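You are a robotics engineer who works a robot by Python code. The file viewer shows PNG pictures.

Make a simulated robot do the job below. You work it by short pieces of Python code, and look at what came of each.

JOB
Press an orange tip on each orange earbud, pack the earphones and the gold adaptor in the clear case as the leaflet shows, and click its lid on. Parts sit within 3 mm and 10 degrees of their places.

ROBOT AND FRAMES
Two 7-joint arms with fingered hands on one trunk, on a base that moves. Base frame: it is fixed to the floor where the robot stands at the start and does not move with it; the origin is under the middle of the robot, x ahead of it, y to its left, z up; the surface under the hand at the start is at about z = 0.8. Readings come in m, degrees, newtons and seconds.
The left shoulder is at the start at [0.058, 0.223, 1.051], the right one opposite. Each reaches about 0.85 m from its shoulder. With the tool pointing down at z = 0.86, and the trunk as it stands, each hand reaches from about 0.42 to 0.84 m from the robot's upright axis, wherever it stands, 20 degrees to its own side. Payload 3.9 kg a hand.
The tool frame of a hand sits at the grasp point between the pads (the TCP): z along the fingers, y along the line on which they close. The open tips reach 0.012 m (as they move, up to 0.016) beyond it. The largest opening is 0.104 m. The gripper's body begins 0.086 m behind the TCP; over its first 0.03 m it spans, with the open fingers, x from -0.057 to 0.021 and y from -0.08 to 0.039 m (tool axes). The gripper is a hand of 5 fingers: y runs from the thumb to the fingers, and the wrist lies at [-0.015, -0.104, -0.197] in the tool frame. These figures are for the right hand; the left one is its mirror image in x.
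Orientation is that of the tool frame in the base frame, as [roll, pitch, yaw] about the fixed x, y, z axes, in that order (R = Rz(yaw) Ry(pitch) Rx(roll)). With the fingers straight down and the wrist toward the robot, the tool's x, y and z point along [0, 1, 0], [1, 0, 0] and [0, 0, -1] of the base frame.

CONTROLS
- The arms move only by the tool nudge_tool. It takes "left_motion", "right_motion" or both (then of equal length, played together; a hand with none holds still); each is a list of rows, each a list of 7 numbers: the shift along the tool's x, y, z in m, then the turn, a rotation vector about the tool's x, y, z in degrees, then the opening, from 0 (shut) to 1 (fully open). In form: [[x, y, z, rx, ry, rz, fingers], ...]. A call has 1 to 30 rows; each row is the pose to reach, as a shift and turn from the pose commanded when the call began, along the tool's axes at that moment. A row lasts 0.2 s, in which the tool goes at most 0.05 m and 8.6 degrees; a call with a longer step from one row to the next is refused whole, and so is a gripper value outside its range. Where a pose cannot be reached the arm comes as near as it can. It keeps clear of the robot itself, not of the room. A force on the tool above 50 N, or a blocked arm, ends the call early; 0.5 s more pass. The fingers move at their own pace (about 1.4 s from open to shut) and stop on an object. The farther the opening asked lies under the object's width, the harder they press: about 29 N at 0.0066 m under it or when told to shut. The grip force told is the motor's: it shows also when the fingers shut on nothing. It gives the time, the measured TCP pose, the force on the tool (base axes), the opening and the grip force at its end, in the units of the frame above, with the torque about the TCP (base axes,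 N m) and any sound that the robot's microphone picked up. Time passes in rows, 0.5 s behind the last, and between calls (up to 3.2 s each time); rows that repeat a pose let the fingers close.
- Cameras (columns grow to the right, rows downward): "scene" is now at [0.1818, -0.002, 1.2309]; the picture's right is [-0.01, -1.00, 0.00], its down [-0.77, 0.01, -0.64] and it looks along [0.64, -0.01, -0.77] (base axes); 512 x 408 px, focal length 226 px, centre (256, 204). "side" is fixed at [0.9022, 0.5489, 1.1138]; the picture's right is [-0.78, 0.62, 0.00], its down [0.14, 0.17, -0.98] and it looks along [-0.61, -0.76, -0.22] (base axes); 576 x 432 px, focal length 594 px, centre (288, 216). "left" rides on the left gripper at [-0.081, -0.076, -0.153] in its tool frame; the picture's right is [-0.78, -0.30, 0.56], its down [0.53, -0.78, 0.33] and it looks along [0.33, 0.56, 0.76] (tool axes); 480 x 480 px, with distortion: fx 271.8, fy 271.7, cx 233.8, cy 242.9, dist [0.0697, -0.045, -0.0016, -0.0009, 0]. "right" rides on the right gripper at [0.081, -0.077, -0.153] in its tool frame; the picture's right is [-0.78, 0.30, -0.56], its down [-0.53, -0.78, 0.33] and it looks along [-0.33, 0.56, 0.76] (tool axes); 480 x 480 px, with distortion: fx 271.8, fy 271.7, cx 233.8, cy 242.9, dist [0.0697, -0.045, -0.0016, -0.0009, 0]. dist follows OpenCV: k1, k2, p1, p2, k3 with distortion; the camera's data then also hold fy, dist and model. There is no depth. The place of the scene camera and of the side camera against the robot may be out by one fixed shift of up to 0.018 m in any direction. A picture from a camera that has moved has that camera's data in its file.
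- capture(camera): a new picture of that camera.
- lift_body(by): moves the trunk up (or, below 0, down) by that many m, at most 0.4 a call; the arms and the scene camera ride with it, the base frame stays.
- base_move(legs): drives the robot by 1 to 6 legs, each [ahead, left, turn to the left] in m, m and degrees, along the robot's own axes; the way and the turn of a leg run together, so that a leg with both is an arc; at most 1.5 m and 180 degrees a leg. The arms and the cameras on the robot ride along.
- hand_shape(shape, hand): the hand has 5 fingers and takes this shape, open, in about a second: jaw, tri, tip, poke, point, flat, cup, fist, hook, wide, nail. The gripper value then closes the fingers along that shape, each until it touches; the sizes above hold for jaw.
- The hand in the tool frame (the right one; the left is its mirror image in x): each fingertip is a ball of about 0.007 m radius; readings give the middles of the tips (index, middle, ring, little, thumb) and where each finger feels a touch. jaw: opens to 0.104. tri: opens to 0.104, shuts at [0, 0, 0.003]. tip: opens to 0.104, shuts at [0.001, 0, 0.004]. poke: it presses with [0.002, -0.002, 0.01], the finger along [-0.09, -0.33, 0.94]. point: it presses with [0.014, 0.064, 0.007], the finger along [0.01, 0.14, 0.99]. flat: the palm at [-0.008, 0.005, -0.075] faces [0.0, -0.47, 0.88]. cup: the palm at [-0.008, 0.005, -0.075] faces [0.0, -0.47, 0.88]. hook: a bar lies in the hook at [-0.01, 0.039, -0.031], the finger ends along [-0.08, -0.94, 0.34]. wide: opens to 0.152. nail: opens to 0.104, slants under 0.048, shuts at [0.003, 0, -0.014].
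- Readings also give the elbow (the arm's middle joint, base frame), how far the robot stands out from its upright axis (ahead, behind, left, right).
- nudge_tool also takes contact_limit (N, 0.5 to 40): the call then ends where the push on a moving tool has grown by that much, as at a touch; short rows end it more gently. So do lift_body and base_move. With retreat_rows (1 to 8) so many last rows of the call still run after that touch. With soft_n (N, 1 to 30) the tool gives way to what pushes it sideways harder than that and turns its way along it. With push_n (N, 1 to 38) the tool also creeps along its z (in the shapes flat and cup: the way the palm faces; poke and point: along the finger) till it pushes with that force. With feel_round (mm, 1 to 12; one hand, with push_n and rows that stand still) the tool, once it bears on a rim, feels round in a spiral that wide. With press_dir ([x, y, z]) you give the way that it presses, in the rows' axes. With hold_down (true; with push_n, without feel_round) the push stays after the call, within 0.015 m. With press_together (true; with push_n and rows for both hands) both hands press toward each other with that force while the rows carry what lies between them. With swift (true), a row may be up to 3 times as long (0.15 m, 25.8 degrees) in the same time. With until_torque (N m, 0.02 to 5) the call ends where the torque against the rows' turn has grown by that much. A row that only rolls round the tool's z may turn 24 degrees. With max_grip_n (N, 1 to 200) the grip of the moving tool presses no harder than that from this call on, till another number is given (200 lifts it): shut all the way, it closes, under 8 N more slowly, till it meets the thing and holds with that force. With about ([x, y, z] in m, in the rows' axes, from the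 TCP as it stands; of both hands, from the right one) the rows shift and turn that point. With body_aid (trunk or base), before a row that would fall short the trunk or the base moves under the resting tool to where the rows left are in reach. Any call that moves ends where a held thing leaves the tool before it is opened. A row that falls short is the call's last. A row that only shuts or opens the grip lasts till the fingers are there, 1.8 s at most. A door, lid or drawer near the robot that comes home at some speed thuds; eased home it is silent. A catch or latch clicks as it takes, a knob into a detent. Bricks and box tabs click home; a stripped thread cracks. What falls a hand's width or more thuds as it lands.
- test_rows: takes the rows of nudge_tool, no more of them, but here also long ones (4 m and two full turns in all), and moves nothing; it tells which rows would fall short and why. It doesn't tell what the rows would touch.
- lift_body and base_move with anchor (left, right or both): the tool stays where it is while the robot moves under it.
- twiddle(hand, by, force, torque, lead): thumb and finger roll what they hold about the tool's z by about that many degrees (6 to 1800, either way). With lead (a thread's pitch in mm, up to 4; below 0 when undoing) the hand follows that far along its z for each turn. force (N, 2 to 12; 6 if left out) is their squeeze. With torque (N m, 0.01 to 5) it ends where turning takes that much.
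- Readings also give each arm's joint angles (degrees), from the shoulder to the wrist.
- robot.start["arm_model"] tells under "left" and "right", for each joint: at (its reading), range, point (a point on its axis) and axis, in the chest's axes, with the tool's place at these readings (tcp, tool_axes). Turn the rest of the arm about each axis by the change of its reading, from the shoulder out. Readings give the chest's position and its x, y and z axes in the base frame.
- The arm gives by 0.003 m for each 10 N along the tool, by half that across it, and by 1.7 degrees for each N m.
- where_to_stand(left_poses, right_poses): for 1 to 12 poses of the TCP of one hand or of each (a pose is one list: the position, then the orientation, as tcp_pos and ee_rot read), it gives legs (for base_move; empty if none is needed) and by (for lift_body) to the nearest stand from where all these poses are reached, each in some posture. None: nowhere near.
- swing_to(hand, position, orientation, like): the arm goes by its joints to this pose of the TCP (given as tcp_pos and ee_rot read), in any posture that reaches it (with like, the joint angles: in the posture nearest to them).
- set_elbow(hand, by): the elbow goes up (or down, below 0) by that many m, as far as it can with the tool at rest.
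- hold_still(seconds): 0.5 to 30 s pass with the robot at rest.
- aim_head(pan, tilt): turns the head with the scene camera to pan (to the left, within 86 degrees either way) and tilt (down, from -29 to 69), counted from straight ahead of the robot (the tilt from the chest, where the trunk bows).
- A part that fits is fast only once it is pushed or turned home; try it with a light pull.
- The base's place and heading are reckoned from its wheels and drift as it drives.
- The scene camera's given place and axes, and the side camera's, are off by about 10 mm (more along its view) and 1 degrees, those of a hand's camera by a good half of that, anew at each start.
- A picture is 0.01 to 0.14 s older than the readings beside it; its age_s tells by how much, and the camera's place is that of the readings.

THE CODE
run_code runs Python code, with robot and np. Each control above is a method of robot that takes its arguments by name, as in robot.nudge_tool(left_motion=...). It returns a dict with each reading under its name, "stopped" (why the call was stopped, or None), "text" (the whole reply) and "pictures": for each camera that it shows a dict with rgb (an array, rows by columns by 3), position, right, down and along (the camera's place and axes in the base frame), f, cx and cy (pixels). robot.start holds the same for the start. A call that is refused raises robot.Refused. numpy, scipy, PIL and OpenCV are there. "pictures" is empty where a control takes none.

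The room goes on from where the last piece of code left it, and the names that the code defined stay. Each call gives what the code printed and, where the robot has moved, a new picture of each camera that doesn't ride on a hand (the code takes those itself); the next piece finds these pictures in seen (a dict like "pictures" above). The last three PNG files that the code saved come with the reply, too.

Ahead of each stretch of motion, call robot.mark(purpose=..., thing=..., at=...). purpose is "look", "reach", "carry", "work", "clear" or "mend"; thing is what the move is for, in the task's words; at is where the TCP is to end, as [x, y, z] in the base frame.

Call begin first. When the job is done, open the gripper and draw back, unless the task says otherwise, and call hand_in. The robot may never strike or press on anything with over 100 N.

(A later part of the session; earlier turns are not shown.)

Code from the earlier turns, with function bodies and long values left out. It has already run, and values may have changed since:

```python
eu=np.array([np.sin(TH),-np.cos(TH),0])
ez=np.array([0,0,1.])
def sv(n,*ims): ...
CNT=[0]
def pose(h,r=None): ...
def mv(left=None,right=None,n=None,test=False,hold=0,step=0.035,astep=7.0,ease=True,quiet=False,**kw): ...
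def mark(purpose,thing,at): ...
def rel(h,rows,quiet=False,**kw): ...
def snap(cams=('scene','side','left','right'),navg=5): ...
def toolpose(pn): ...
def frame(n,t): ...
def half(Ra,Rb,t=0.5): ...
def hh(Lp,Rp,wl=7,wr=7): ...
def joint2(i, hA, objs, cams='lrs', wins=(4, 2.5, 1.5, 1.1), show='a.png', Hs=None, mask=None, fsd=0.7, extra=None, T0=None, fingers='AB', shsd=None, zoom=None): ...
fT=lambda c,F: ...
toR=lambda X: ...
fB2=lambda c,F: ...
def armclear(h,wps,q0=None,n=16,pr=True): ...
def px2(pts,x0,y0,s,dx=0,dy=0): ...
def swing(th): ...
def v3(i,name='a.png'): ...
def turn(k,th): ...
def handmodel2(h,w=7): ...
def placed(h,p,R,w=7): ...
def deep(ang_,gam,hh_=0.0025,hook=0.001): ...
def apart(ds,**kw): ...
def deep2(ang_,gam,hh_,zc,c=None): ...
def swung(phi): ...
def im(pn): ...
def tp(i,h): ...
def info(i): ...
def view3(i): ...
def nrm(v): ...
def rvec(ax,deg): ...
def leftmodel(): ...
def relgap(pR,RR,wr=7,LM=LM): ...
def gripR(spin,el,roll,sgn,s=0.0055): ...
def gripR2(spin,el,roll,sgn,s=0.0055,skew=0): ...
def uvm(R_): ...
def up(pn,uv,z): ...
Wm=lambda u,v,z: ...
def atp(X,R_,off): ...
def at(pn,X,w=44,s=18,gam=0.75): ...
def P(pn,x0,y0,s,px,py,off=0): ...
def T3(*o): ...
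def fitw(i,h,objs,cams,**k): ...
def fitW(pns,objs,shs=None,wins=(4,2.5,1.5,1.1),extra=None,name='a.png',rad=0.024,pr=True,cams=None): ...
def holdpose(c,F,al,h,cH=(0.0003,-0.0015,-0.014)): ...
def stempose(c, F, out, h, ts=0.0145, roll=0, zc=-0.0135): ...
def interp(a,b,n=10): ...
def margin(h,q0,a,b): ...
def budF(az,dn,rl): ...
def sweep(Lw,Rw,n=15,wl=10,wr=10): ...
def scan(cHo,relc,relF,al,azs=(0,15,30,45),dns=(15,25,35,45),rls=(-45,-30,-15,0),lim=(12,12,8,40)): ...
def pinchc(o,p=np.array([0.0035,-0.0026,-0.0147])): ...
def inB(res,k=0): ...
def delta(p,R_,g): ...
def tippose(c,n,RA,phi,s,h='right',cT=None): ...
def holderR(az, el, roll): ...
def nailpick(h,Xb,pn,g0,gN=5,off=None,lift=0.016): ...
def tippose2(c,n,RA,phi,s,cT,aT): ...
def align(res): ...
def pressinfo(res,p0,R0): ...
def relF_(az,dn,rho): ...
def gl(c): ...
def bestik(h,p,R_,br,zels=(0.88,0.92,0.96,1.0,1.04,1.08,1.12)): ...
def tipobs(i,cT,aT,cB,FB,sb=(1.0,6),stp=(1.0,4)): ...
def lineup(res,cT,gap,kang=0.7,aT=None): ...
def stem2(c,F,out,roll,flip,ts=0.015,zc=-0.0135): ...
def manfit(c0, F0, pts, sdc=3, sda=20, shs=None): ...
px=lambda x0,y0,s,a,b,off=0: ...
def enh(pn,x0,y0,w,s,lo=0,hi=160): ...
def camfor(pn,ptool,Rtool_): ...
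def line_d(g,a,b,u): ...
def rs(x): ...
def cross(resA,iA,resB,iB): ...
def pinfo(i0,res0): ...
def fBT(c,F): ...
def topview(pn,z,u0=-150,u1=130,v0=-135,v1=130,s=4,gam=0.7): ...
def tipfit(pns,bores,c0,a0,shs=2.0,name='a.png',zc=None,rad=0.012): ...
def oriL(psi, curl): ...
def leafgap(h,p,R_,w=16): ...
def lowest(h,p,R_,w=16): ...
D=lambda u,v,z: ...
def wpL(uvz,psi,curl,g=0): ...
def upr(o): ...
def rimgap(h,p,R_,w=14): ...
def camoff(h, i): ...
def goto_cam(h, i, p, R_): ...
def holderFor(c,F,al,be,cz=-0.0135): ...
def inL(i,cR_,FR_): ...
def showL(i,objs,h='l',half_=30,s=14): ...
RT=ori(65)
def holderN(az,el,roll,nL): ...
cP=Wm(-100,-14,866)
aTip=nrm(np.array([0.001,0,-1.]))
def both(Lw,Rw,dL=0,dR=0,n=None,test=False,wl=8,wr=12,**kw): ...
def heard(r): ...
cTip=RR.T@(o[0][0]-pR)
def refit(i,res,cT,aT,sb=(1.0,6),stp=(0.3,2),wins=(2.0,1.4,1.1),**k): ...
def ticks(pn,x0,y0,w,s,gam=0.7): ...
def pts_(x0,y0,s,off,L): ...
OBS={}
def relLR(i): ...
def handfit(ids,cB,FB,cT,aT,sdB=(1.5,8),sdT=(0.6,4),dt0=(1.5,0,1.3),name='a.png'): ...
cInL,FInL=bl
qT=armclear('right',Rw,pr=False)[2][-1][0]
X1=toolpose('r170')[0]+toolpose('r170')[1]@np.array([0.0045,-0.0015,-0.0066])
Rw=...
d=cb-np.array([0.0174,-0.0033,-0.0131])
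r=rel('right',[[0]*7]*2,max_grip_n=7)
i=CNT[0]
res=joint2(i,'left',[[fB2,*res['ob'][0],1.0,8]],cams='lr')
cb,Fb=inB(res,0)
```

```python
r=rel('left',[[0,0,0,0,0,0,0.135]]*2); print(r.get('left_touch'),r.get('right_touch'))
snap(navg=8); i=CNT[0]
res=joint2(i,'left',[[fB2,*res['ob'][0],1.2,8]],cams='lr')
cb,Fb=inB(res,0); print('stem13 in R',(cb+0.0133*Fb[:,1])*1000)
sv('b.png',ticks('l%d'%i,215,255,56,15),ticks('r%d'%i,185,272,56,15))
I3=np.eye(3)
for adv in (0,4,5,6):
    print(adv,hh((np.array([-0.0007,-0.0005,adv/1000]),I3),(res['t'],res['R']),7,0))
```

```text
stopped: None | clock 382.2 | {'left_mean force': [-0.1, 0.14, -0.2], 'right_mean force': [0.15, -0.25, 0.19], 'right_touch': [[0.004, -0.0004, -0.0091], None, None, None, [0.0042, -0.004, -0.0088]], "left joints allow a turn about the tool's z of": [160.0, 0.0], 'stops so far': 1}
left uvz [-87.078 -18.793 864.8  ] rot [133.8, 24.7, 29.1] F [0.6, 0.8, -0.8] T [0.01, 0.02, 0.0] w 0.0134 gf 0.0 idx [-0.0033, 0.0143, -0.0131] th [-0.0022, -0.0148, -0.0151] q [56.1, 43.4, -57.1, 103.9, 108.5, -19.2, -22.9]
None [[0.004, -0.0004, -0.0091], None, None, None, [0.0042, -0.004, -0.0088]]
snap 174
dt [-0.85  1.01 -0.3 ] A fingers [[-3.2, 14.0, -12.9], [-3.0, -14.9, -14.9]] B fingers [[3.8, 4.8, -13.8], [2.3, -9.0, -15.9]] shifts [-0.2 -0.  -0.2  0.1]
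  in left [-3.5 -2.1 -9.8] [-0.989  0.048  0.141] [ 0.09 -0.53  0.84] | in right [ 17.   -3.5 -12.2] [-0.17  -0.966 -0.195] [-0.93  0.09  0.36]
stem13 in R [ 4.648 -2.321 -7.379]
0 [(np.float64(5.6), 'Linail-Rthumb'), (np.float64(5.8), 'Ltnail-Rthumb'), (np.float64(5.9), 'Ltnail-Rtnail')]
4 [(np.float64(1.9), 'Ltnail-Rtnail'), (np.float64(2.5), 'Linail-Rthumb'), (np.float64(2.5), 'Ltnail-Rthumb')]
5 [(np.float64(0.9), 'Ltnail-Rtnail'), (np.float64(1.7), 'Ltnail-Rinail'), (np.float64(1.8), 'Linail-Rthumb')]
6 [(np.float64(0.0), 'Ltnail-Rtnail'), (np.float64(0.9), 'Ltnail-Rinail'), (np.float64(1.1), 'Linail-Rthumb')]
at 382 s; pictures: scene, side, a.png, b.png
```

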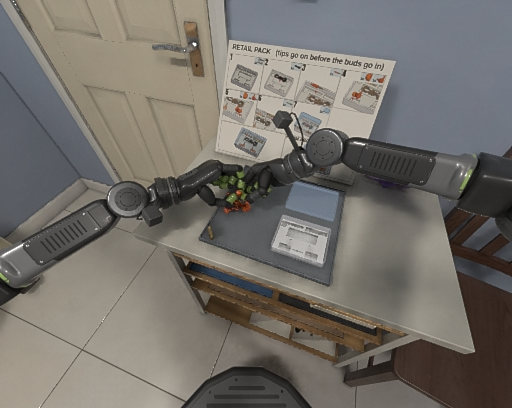

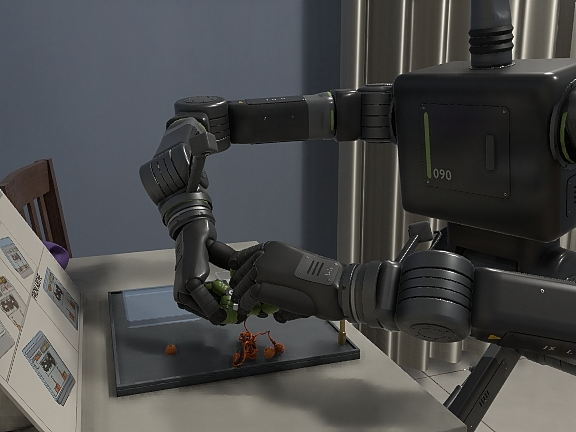

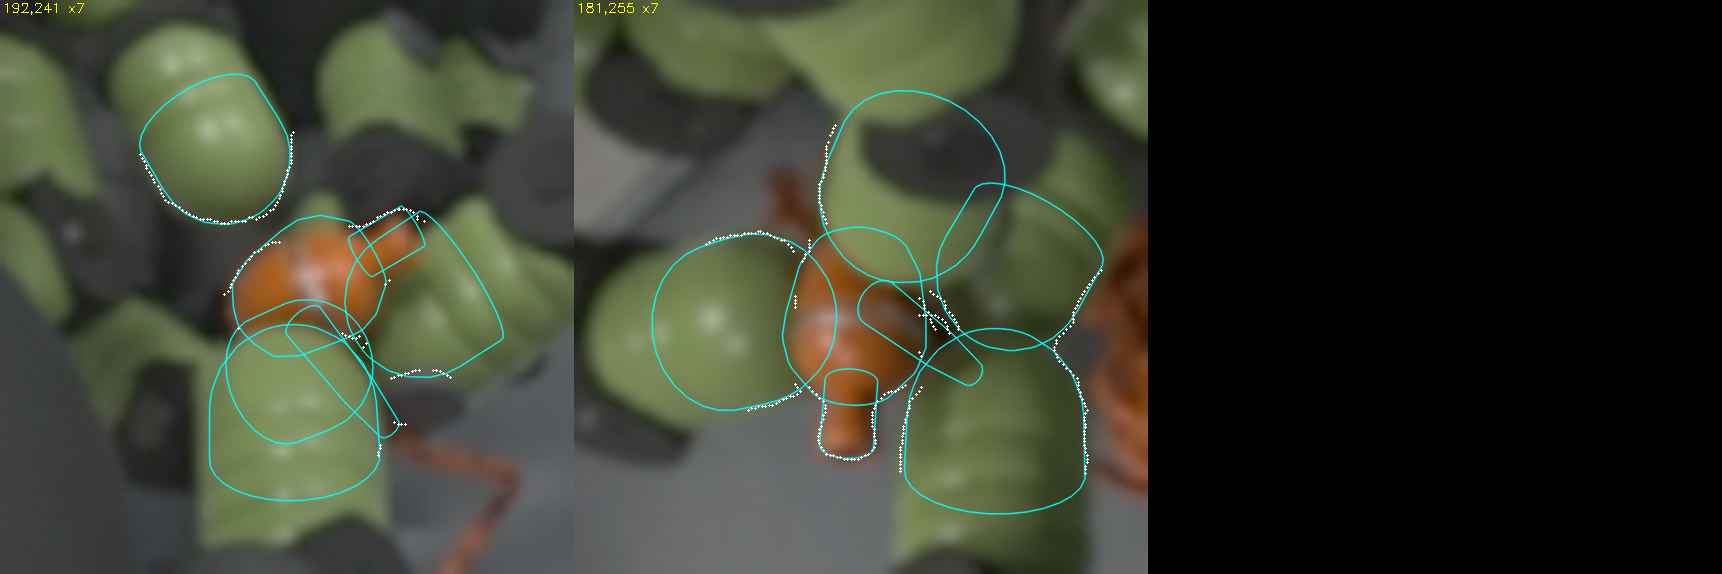

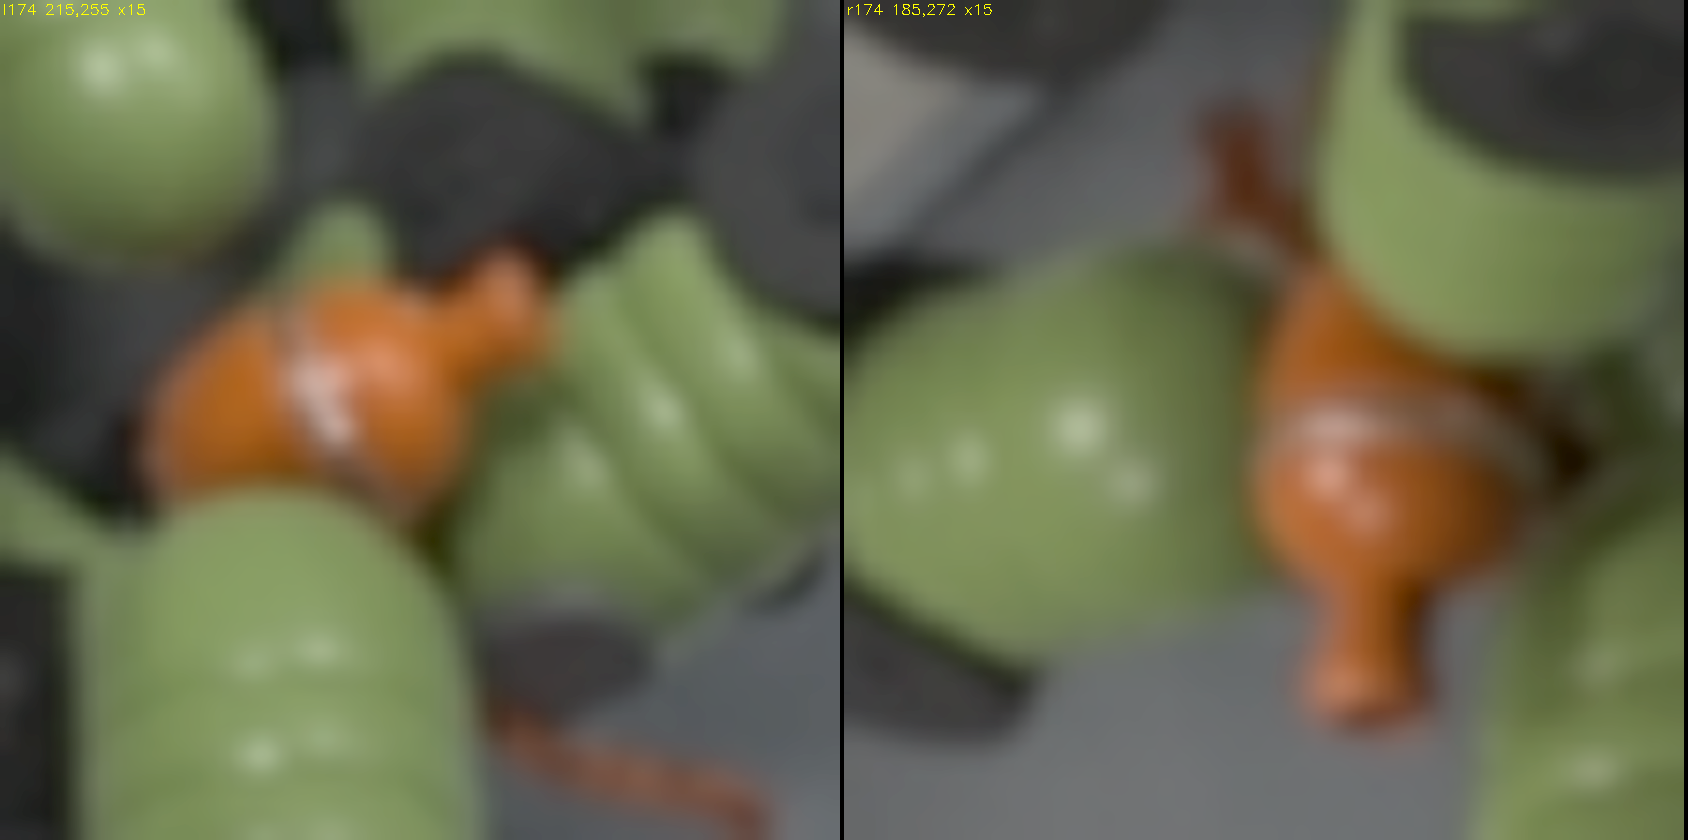

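```python
r=rel('left',[[-0.0002,-0.001,0.003,0,0,0,0.135],[-0.0002,-0.0015,0.0047,0,0,0,0.135]],contact_limit=2.0)
r=rel('left',[[0]*7]*2,max_grip_n=8); print(r['left_touch'],r.get('right_touch'),r['right_wrist_force'])
snap(navg=8); i=CNT[0]
sv('b.png',ticks('l129',212,252,50,12),ticks('l%d'%i,212,252,50,12),ticks('r%d'%i,185,272,50,12))
```

```text
stopped: None | clock 382.9 | {'right_touch': [[0.0045, -0.0016, -0.009], None, None, None, [0.0042, -0.0032, -0.0088]], "left joints allow a turn about the tool's z of": [160.0, 0.0], 'stops so far': 1}
left uvz [-84.715 -18.542 860.3  ] rot [133.8, 24.7, 29.1] F [0.4, 0.4, 0.0] T [0.01, 0.03, 0.0] w 0.0135 gf 0.1 idx [-0.0033, 0.0143, -0.0131] th [-0.0024, -0.0146, -0.0145] q [55.7, 43.0, -57.3, 103.8, 108.1, -18.7, -23.1]
stopped: None | clock 384.2 | {'left_mean force': [0.04, 0.22, 0.07], 'left_touch': [[-0.0037, 0.0052, -0.0149], None, None, None, [-0.0034, -0.0073, -0.0147]], 'right_mean force': [0.38, -0.07, 0.39], 'right_touch': [[0.0043, -0.0014, -0.0089], None, None, None, [0.0037, -0.0053, -0.0091]], "left joints allow a turn about the tool's z of": [160.0, 0.0], 'stops so far': 1}
left uvz [-84.738 -18.764 860.3  ] rot [133.8, 24.7, 29.1] F [-0.3, 0.7, -1.3] T [0.0, 0.01, -0.03] w 0.0082 gf 8.0 idx [-0.0036, 0.0101, -0.014] th [-0.0026, -0.0119, -0.0153] q [55.7, 43.0, -57.3, 103.8, 108.1, -18.7, -23.1]
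[[-0.0037, 0.0052, -0.0149], None, None, None, [-0.0034, -0.0073, -0.0147]] [[0.0043, -0.0014, -0.0089], None, None, None, [0.0037, -0.0053, -0.0091]] [0.3, 0.0, 0.8]
snap 175
at 384 s; pictures: scene, side, b.png
```

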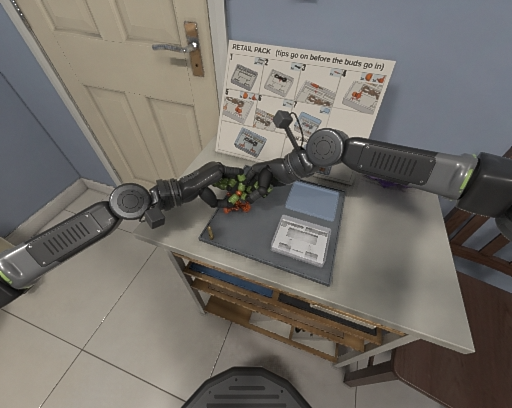

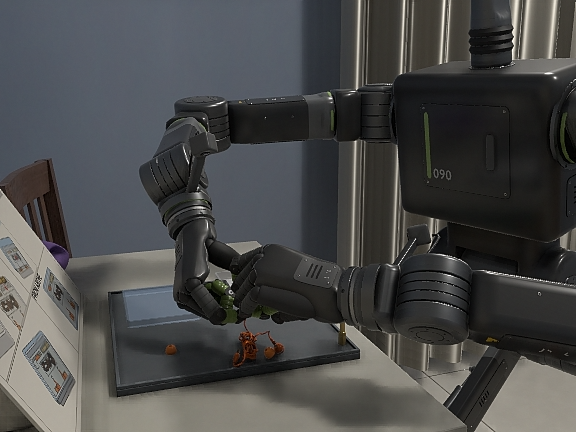

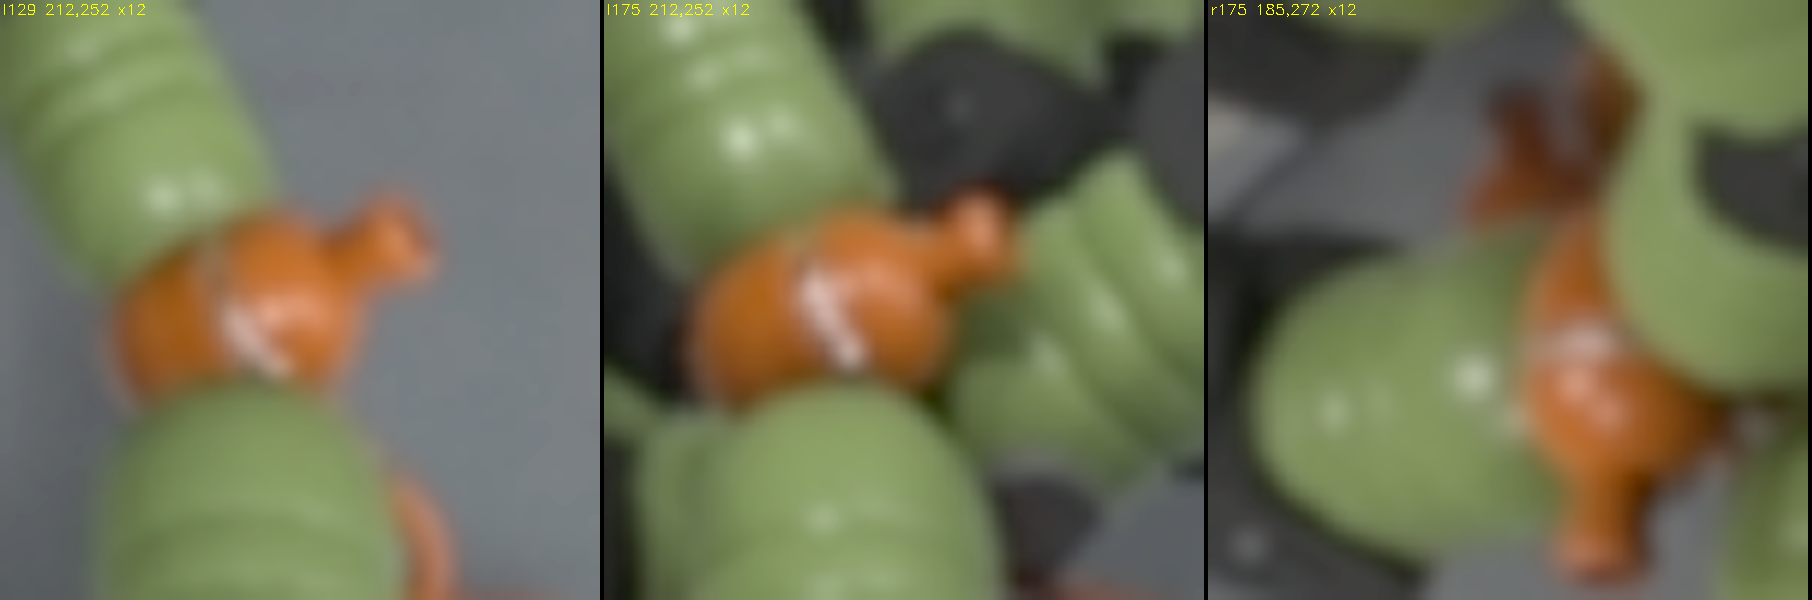

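```python
r=rel('right',[[0,0,0,0,0,0,0.11]]*2); print(r['left_touch'],r['left_grip_width'],r['left_grasp_force'])
snap(navg=8); i=CNT[0]
res=joint2(i,'left',[[fB2,np.array([-0.003,-0.0012,-0.0145]),res['ob'][0][1],1.0,8]],cams='lr')
cInL,FInL=res['ob'][0]
sv('b.png',ticks('l%d'%i,212,252,50,14),ticks('r%d'%i,185,272,50,14))
pR,RR=pose('right'); pT=X1-RT@np.array([0.003,-0.0012,-0.0068])
Rw=[(pR+RR@np.array([-12,0,-28])/1000,RR,0.11),(Wm(-66,42,858),half(RR,RT),0.14),(pT+[0,0,0.018],RT,0.14)]
RH,nP=holderN(-16,57,0,FInL[:,0]); pH=cP-RH@cInL; Lw=[(pH,RH,0)]
both(Lw,Rw,dL=4,test=True); armclear('left',Lw)
print(margin('right',qT,(pT,RT),tippose2(cP,nP,RH,180,0.027,cTip,aTip)))
```

```text
stopped: None | clock 385.9 | {'left_mean force': [-0.22, 0.11, -0.03], 'left_touch': [[-0.0035, 0.0058, -0.0149], None, None, None, [-0.0029, -0.007, -0.0148]], 'right_mean force': [0.31, -0.11, 0.17], "right joints allow a turn about the tool's z of": [110.0, -110.0], 'stops so far': 1}
right uvz [-90.495 -28.423 847.8  ] rot [-146.0, -46.7, 85.2] F [0.3, 0.9, 0.5] T [0.03, -0.01, 0.02] w 0.0119 gf 0.0 idx [0.003, 0.0125, -0.0147] th [0.0021, -0.0148, -0.0153] q [96.4, 34.4, -96.7, 89.5, 115.9, -41.4, 46.7]
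[[-0.0035, 0.0058, -0.0149], None, None, None, [-0.0029, -0.007, -0.0148]] 0.0082 8.3
snap 176
dt [-0.91  0.1   0.2 ] A fingers [[-3.7, 10.2, -14.0], [-4.0, -12.9, -16.1]] B fingers [[3.6, 12.9, -14.7], [2.0, -13.8, -15.6]] shifts [ 0.   0.1 -0.1  0.3]
  in left [ -3.   -0.4 -15. ] [-0.984 -0.144  0.1  ] [ 0.16 -0.52  0.84] | in right [ 18.2  -4.1 -14.9] [-0.167 -0.986  0.002] [-0.92  0.16  0.37]
15 hands [9, 19, 20, 22, 25, 29, 33, 36, 37, 38, 38, 39, 38, 35, 33] Linail-Rthumb
env [14, 19, 24, 29, 34, 36, 32, 26, 25, 24, 24, 24, 24, 19, 15]
every row is in reach
left forearm-table min 59 (row 0) end 93 | margin min 40 end 41 | elbow z end 0.942 [ 75.  37. -70.  83. 122. -50.  17.]
(np.float64(30.75291658497615), np.float64(30.75291658497615), np.float64(142.29322970794072), array([ 90.228,  43.511, -89.684, 113.247,  39.375, -23.247,  45.122]))
at 386 s; pictures: scene, side, a.png, b.png
```

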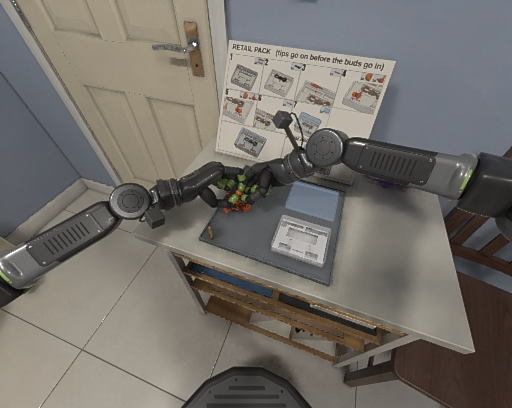

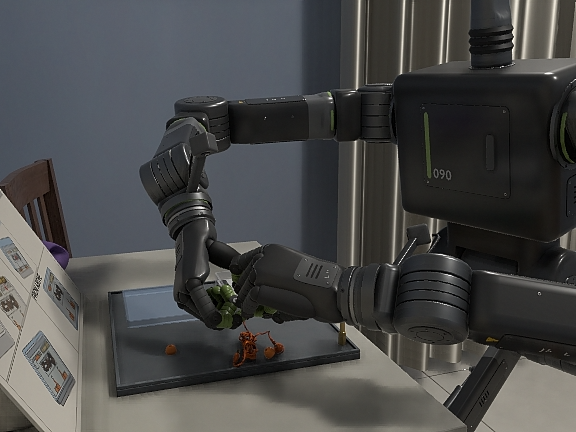

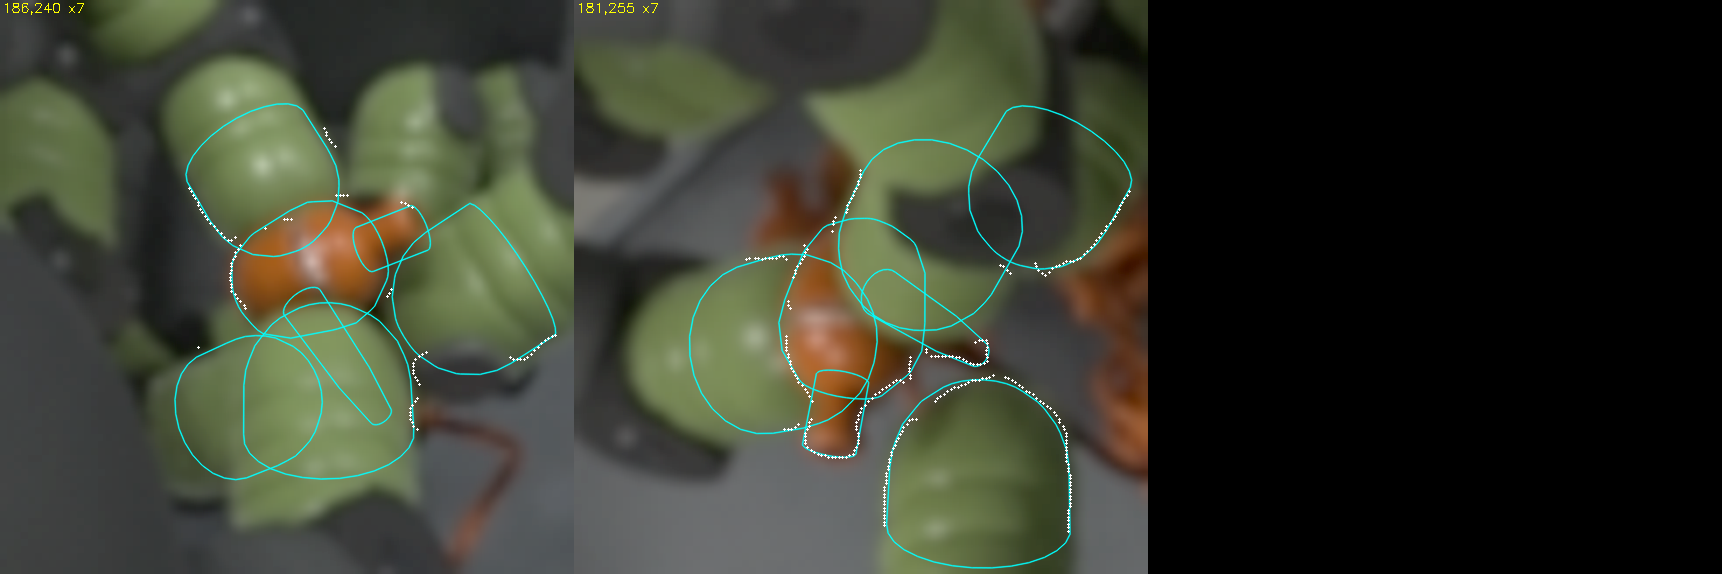

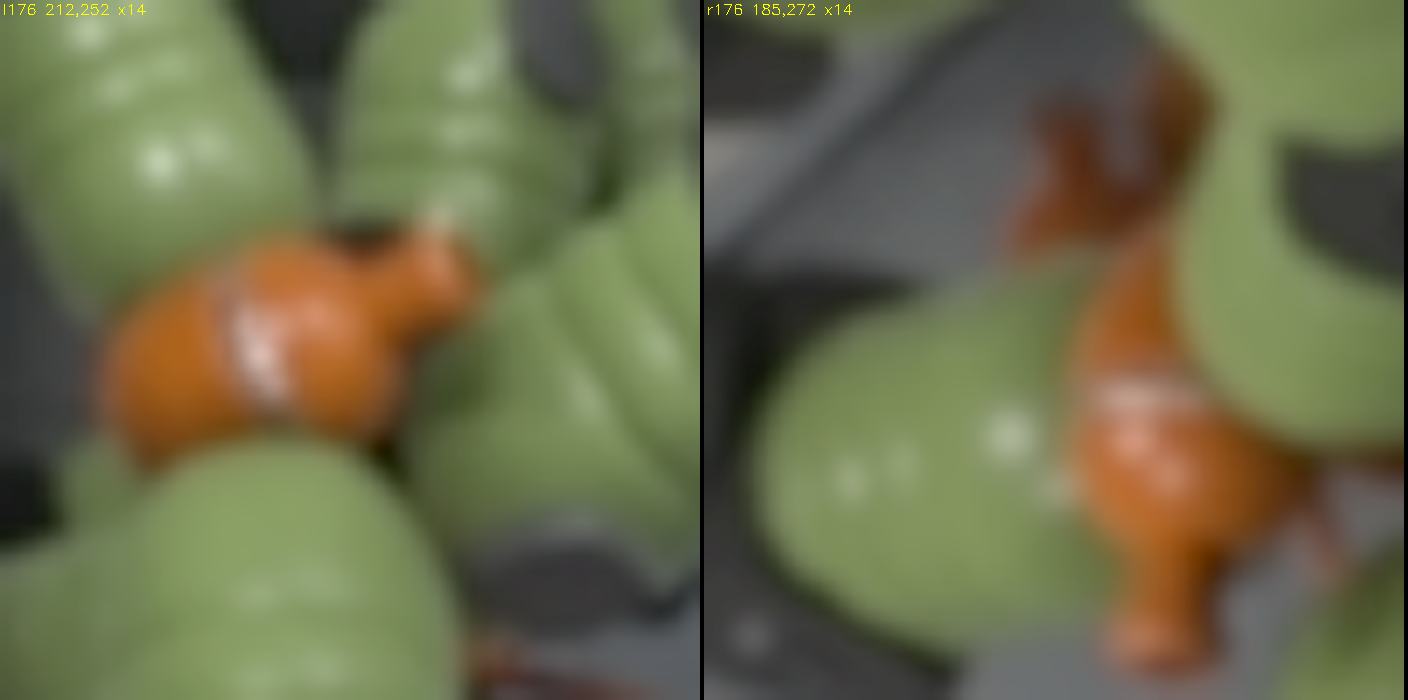

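```python
FInL=frame(np.array([-0.99,-0.02,0.11]),FInL[:,1]); cInL=np.array([-0.003,-0.0008,-0.015])
RH,nP=holderN(-16,56,0,FInL[:,0]); pH=cP-RH@cInL; Lw=[(pH,RH,0)]
mark('reach','orange tip 1',pT)
r=both(Lw,Rw,dL=4); print(r['left_touch'])
snap(navg=8); i=CNT[0]
o=fitW(['r%d'%i,'d%d'%i],[(fT,X1,frame(ez,eu),3,3)],shs=[0.5,2],extra=upr,rad=0.014)
pR,RR=toolpose('r%d'%i); print(RR.T@(o[0][0]-pR)*1000)
sv('b.png',ticks('l%d'%i,212,252,50,14))
```

```text
stopped: None | clock 389.2 | {'left_touch': [[-0.0046, 0.0061, -0.0163], None, None, None, [-0.0031, -0.0066, -0.0144]], "left joints allow a turn about the tool's z of": [70.0, -130.0], "right joints allow a turn about the tool's z of": [140.0, -70.0], 'stops so far': 1}
left uvz [-87.378 -16.02  856.2  ] rot [-177.9, 62.3, 55.9] F [0.3, -0.6, 0.1] T [0.07, -0.02, 0.01] w 0.0081 gf 7.9 idx [-0.0036, 0.0101, -0.014] th [-0.004, -0.0129, -0.016] q [71.3, 35.3, -65.1, 81.0, 123.9, -51.8, 7.3]
right uvz [-74.887  76.252 816.8  ] rot [179.9, 0.0, 134.4] F [-0.2, -0.5, 0.2] T [-0.02, 0.01, -0.04] w 0.0149 gf 0.2 idx [0.0034, 0.0147, -0.0141] th [0.0039, -0.0149, -0.0146] q [104.6, 26.5, -104.5, 83.2, 86.1, -42.3, 16.3]
[[-0.0046, 0.0061, -0.0163], None, None, None, [-0.0031, -0.0066, -0.0144]]
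snap 177
  fit [-74.9  73.  808.1] [[0.0, 0.0, 1.0], [1.0, 0.0, -0.0]]
  shifts [-0.1  0.  -1.1 -0.2]
[ 2.097 -1.353  9.309]
at 389 s; pictures: scene, side, a.png, b.png
```

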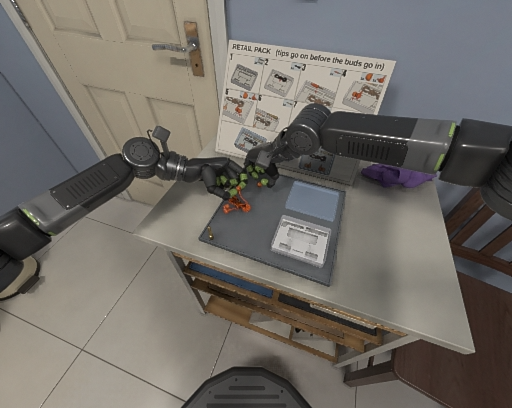

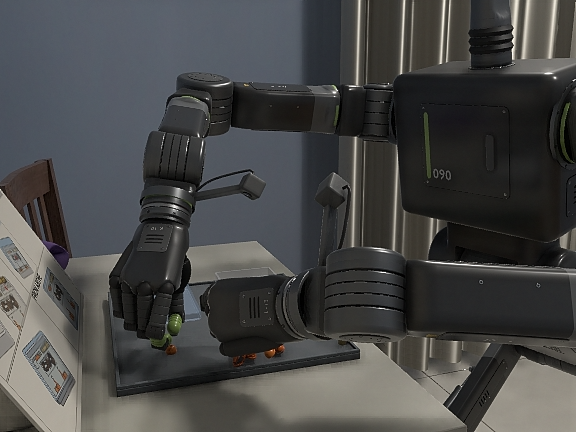

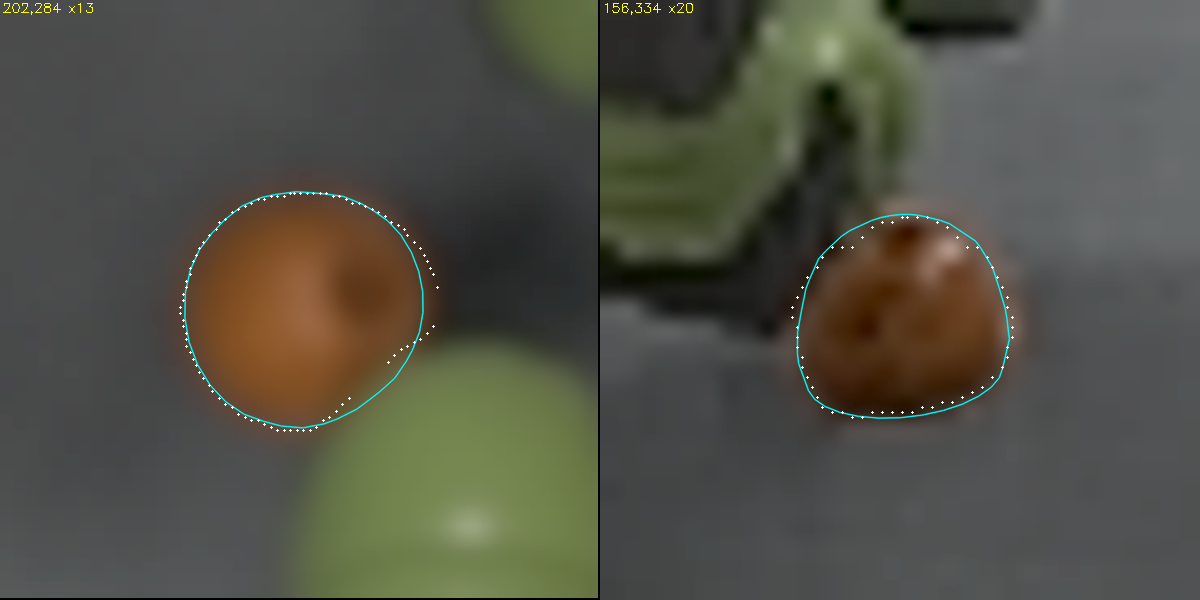

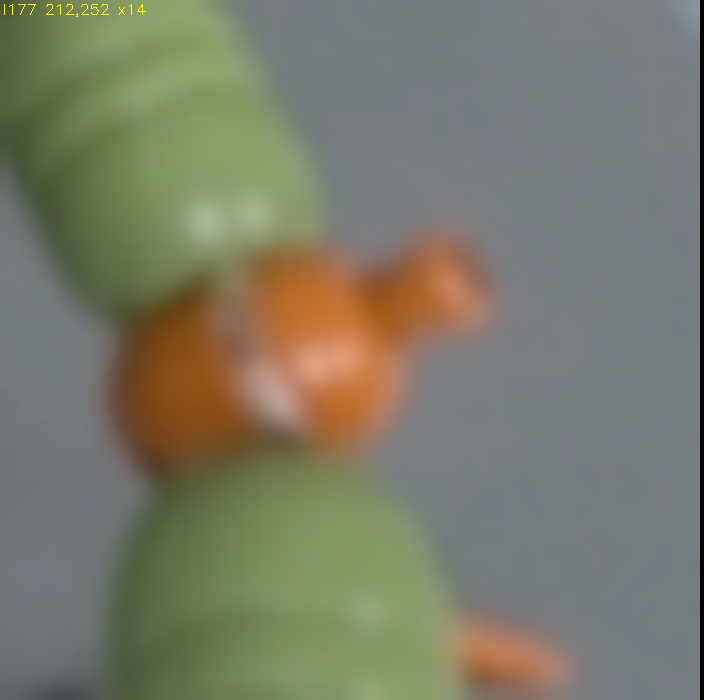

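```python
r=nailpick('right',o[0][0],'r%d'%i,0.14,off=np.array([0.0024,-0.0012,-0.0068]))
r=rel('right',[[0]*7]*3,max_grip_n=6,push_n=3); print(r['right_touch'],r['left_touch'],r['left_grip_width'])
snap(navg=6); i=CNT[0]
pR,RR=toolpose('r%d'%i)
o=fitW(['r%d'%i],[(fT,pR+RR@cTip,frame(ez,eu),1.5,3)],shs=[0.3],extra=upr,rad=0.014); print(RR.T@(o[0][0]-pR)*1000)
cTip=RR.T@(o[0][0]-pR)
pR,RR=pose('right'); pL,RL=pose('left')
cB=pL+RL@cInL; nB=RL@FInL[:,0]
pP,RP=tippose2(cB,nB,RL,180,0.0245,cTip,aTip)
pP=pP+RP@np.array([-0.0012,-0.0012,0])
Rw=[(pR+[0,0,0.018],RR,0),(Wm(-50,48,868),half(RR,RP),0),(pP+0.010*nB+D(3,8,0),half(RR,RP,0.93),0),(pP,RP,0)]
armclear('right',Rw); sweep(None,Rw,20,8,6)
```

```text
d [-0.303 -0.153 16.109]
stopped: stopped in row 5 (right hand): the force on the tool changed by as much as was asked; the commanded pose now lies on the row's line, as far along as the tool got | clock 391.1 | {'left_touch': [[-0.0039, 0.0059, -0.016], None, None, None, [-0.0031, -0.0071, -0.0144]], 'right_touch': [[0.0065, 0.0129, -0.0071], None, None, None, None], "right joints allow a turn about the tool's z of": [140.0, -70.0], 'stops so far': 1, 'stopped in row 5 (right hand)': "the force on the tool changed by as much as was asked; the commanded pose now lies on the row's line, as far along as the tool got"}
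right uvz [-76.21   76.073 801.2  ] rot [179.9, -0.1, 134.4] F [-0.3, 0.5, 2.0] T [0.02, -0.02, 0.02] w 0.0143 gf 0.0 idx [0.0031, 0.0137, -0.0141] th [0.0039, -0.0149, -0.0146] q [102.8, 26.3, -104.7, 82.7, 84.6, -41.0, 16.5]
stopped: None | clock 393.0 | {'left_mean force': [0.29, 0.08, 0.03], 'left_touch': [[-0.0045, 0.0063, -0.0143], None, None, None, [-0.0029, -0.0066, -0.013]], 'right_mean force': [0.76, -0.42, 3.64], 'right_touch': [[0.0034, 0.0055, -0.0087], None, None, None, [0.0026, -0.0067, -0.0108]], "right joints allow a turn about the tool's z of": [140.0, -70.0], 'stops so far': 1}
right uvz [-75.883  76.624 800.9  ] rot [179.9, -0.1, 134.4] F [-0.1, -1.0, 3.1] T [0.03, 0.0, 0.01] w 0.007 gf 5.8 idx [0.0041, 0.0092, -0.0136] th [0.0023, -0.0122, -0.0164] q [102.7, 26.3, -104.6, 82.5, 84.6, -41.0, 16.4]
[[0.0034, 0.0055, -0.0087], None, None, None, [0.0026, -0.0067, -0.0108]] [[-0.0045, 0.0063, -0.0143], None, None, None, [-0.0029, -0.0066, -0.013]] 0.0073
snap 178
  fit [-75.1  72.9 808.1] [[0.0, -0.0, 1.0], [1.0, 0.0, -0.0]]
  shifts [-0. -0.]
[ 2.954 -1.863 -6.71 ]
right forearm-table min 136 (row 15) end 136 | margin min 30 end 30 | elbow z end 0.999 [ 87.  44. -87. 113.  39. -23.  44.]
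hands [25, 28, 31, 29, 27, 24, 20, 18, 18, 21, 22, 18, 17, 19, 22, 25, 26, 28, 23, 19] Lindex-Rindex
env [6, 13, 18, 18, 18, 18, 18, 18, 18, 18, 18, 18, 18, 18, 18, 18, 18, 18, 18, 18]
at 393 s; pictures: scene, side, a.png
```

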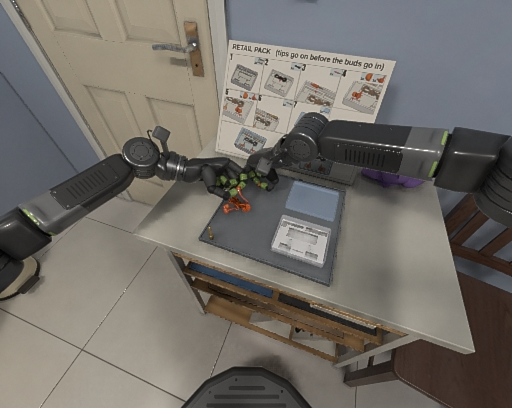

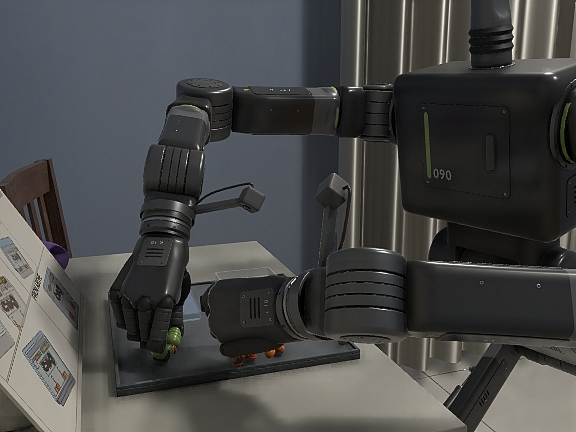

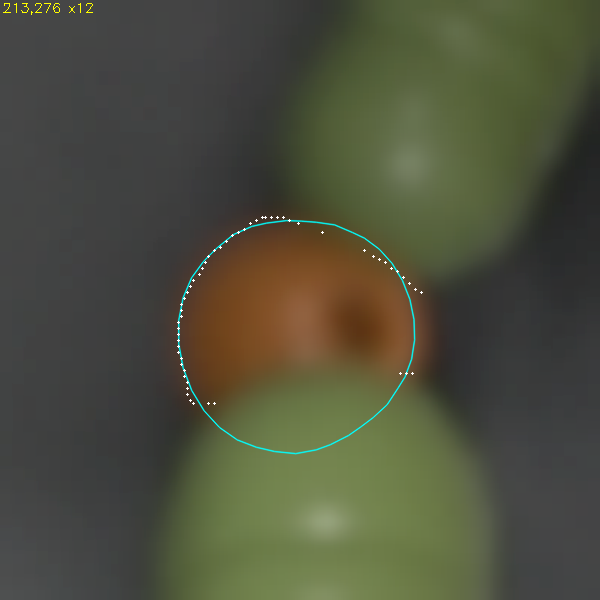

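```python
mark('carry','orange tip 1',pP)
r=mv(None,Rw); heard(r); print(r['right_touch'],r['left_touch'],r['left_grip_width'])
snap(navg=8); i=CNT[0]
res=joint2(i,'left',tipobs(i,cTip,aTip,cInL,FInL),cams='lr'); align(res)
sv('b.png',ticks('l%d'%i,216,244,56,17),ticks('r%d'%i,198,282,56,17))
```

```text
stopped: None | clock 395.1 | {'left_touch': [[-0.0036, 0.0064, -0.0152], None, None, None, [-0.0025, -0.0065, -0.0135]], 'right_touch': [[0.0029, 0.0036, -0.0103], None, None, None, [0.003, -0.0066, -0.0108]], "right joints allow a turn about the tool's z of": [140.0, -300.0], 'stops so far': 1}
right uvz [-87.705 -11.761 879.2  ] rot [146.2, 0.1, 143.6] F [0.9, -0.7, -0.2] T [-0.02, 0.04, -0.01] w 0.0067 gf 6.3 idx [0.0041, 0.0092, -0.0136] th [0.0031, -0.0122, -0.0146] q [86.6, 43.7, -86.7, 113.7, 38.4, -23.9, 43.6]
[[0.0029, 0.0036, -0.0103], None, None, None, [0.003, -0.0066, -0.0108]] [[-0.0036, 0.0064, -0.0152], None, None, None, [-0.0025, -0.0065, -0.0135]] 0.0074
snap 179
dt [1.19 0.07 1.09] A fingers [[-3.9, 10.4, -13.6], [-4.4, -12.8, -15.6]] B fingers [[3.9, 8.5, -14.1], [2.7, -12.2, -14.7]] shifts [-0.   0.1 -0.1 -0.1]
  in left [ -2.7  -0.2 -12.8] [-0.981  0.101  0.163] [ 0.08 -0.55  0.83] | in right [ 3.8  0.9 17.2] [-0.125 -0.059 -0.99 ] [ 0.56 -0.83 -0.02]
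  in left [-27.4  -0.2 -10.2] [-0.994 -0.055  0.097] [ 0.06 -1.    0.  ] | in right [ 3.2  0.8 -7.6] [ 0.03   0.009 -1.   ] [ 1.   -0.    0.03]
nozzle end depth in tip -10.9 lateral [-0.84 -0.73 -0.03] angle [-3.9  8.9 -0. ]
at 395 s; pictures: scene, side, a.png, b.png
```

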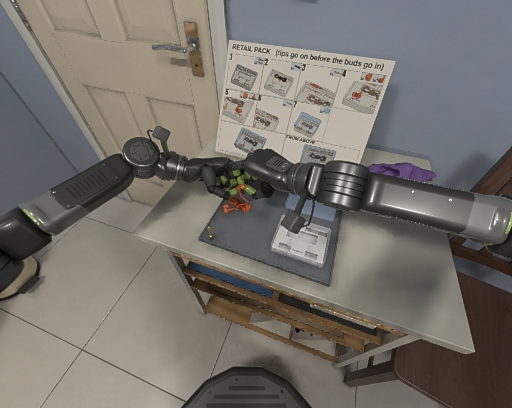

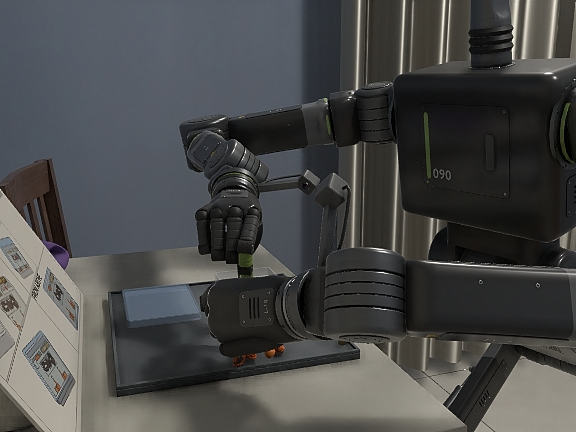

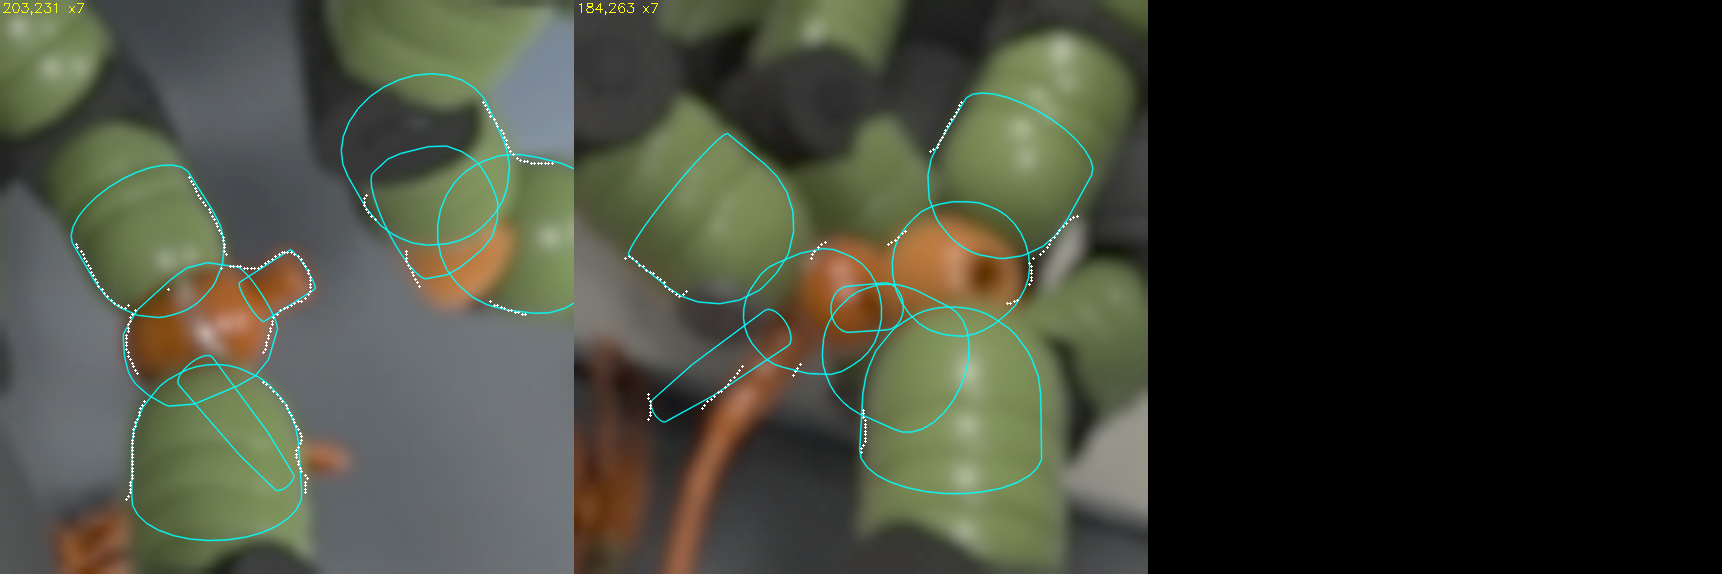

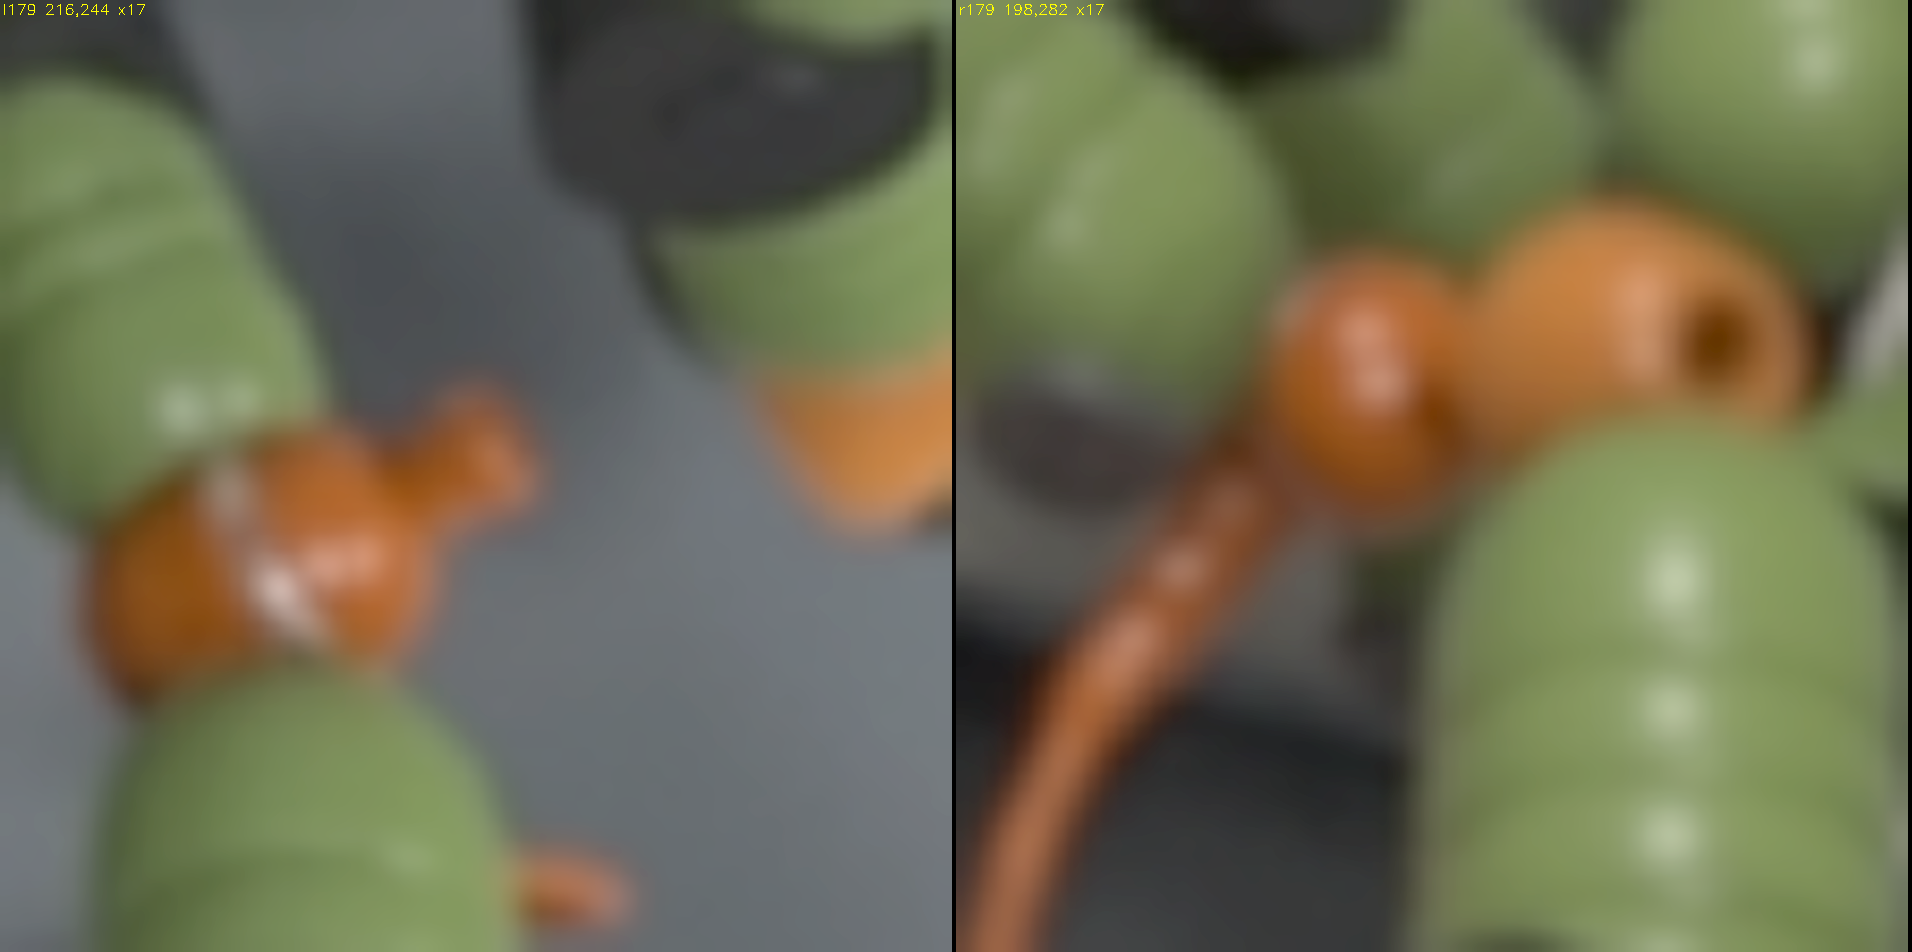

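```python
OBS[179]=dict(
 lb=pts_(216,244,17,0,[(80,600),(95,530),(115,700),(300,428),(345,435),(420,425),(450,385),(490,380),(525,425),(545,475),(520,515),(460,535),(440,580),(415,650),(390,675)]),
 lt=np.r_[pts_(216,244,17,0,[(745,385),(790,470),(830,520),(875,540),(920,515)]),pts_(203,231,7,0,[(515,238),(505,270)])], lo=None,
 rb=pts_(198,282,17,956,[(1370,245),(1310,265),(1270,320),(1430,262),(1390,540),(1450,520),(1215,445),(1150,530),(1080,620),(1285,545),(1215,635),(1140,720)]),
 rt=pts_(198,282,17,956,[(1490,265),(1550,210),(1620,195),(1690,215),(1765,260),(1810,340),(1800,420)]), ro=px(198,282,17,1718,342,956))
bl,br,tr=handfit([179],np.array([-0.003,-0.0005,-0.0142]),frame(np.array([-0.99,0.03,0.11]),np.array([0.08,-0.45,0.88])),cTip,aTip,sdB=(1.0,6),dt0=(1.5,-0.5,1.2))
```

```text
cost 12.4 dt [ 1.  -2.2  1.4] [-0.2 -0.4  0.1] bias [0.22 0.39]
179 bud L [ -3.4  -0.1 -13.6] [-1.   -0.01  0.09] | R: n [-0.011  0.012 -1.   ] nozzle [0.9 2.2 2.8] tip [ 3.1 -1.8 -7. ] [-0.008 -0.011 -1.   ] depth -9.8 lat [-2.3  3.8 -0. ]
at 395 s; pictures: a.png
```

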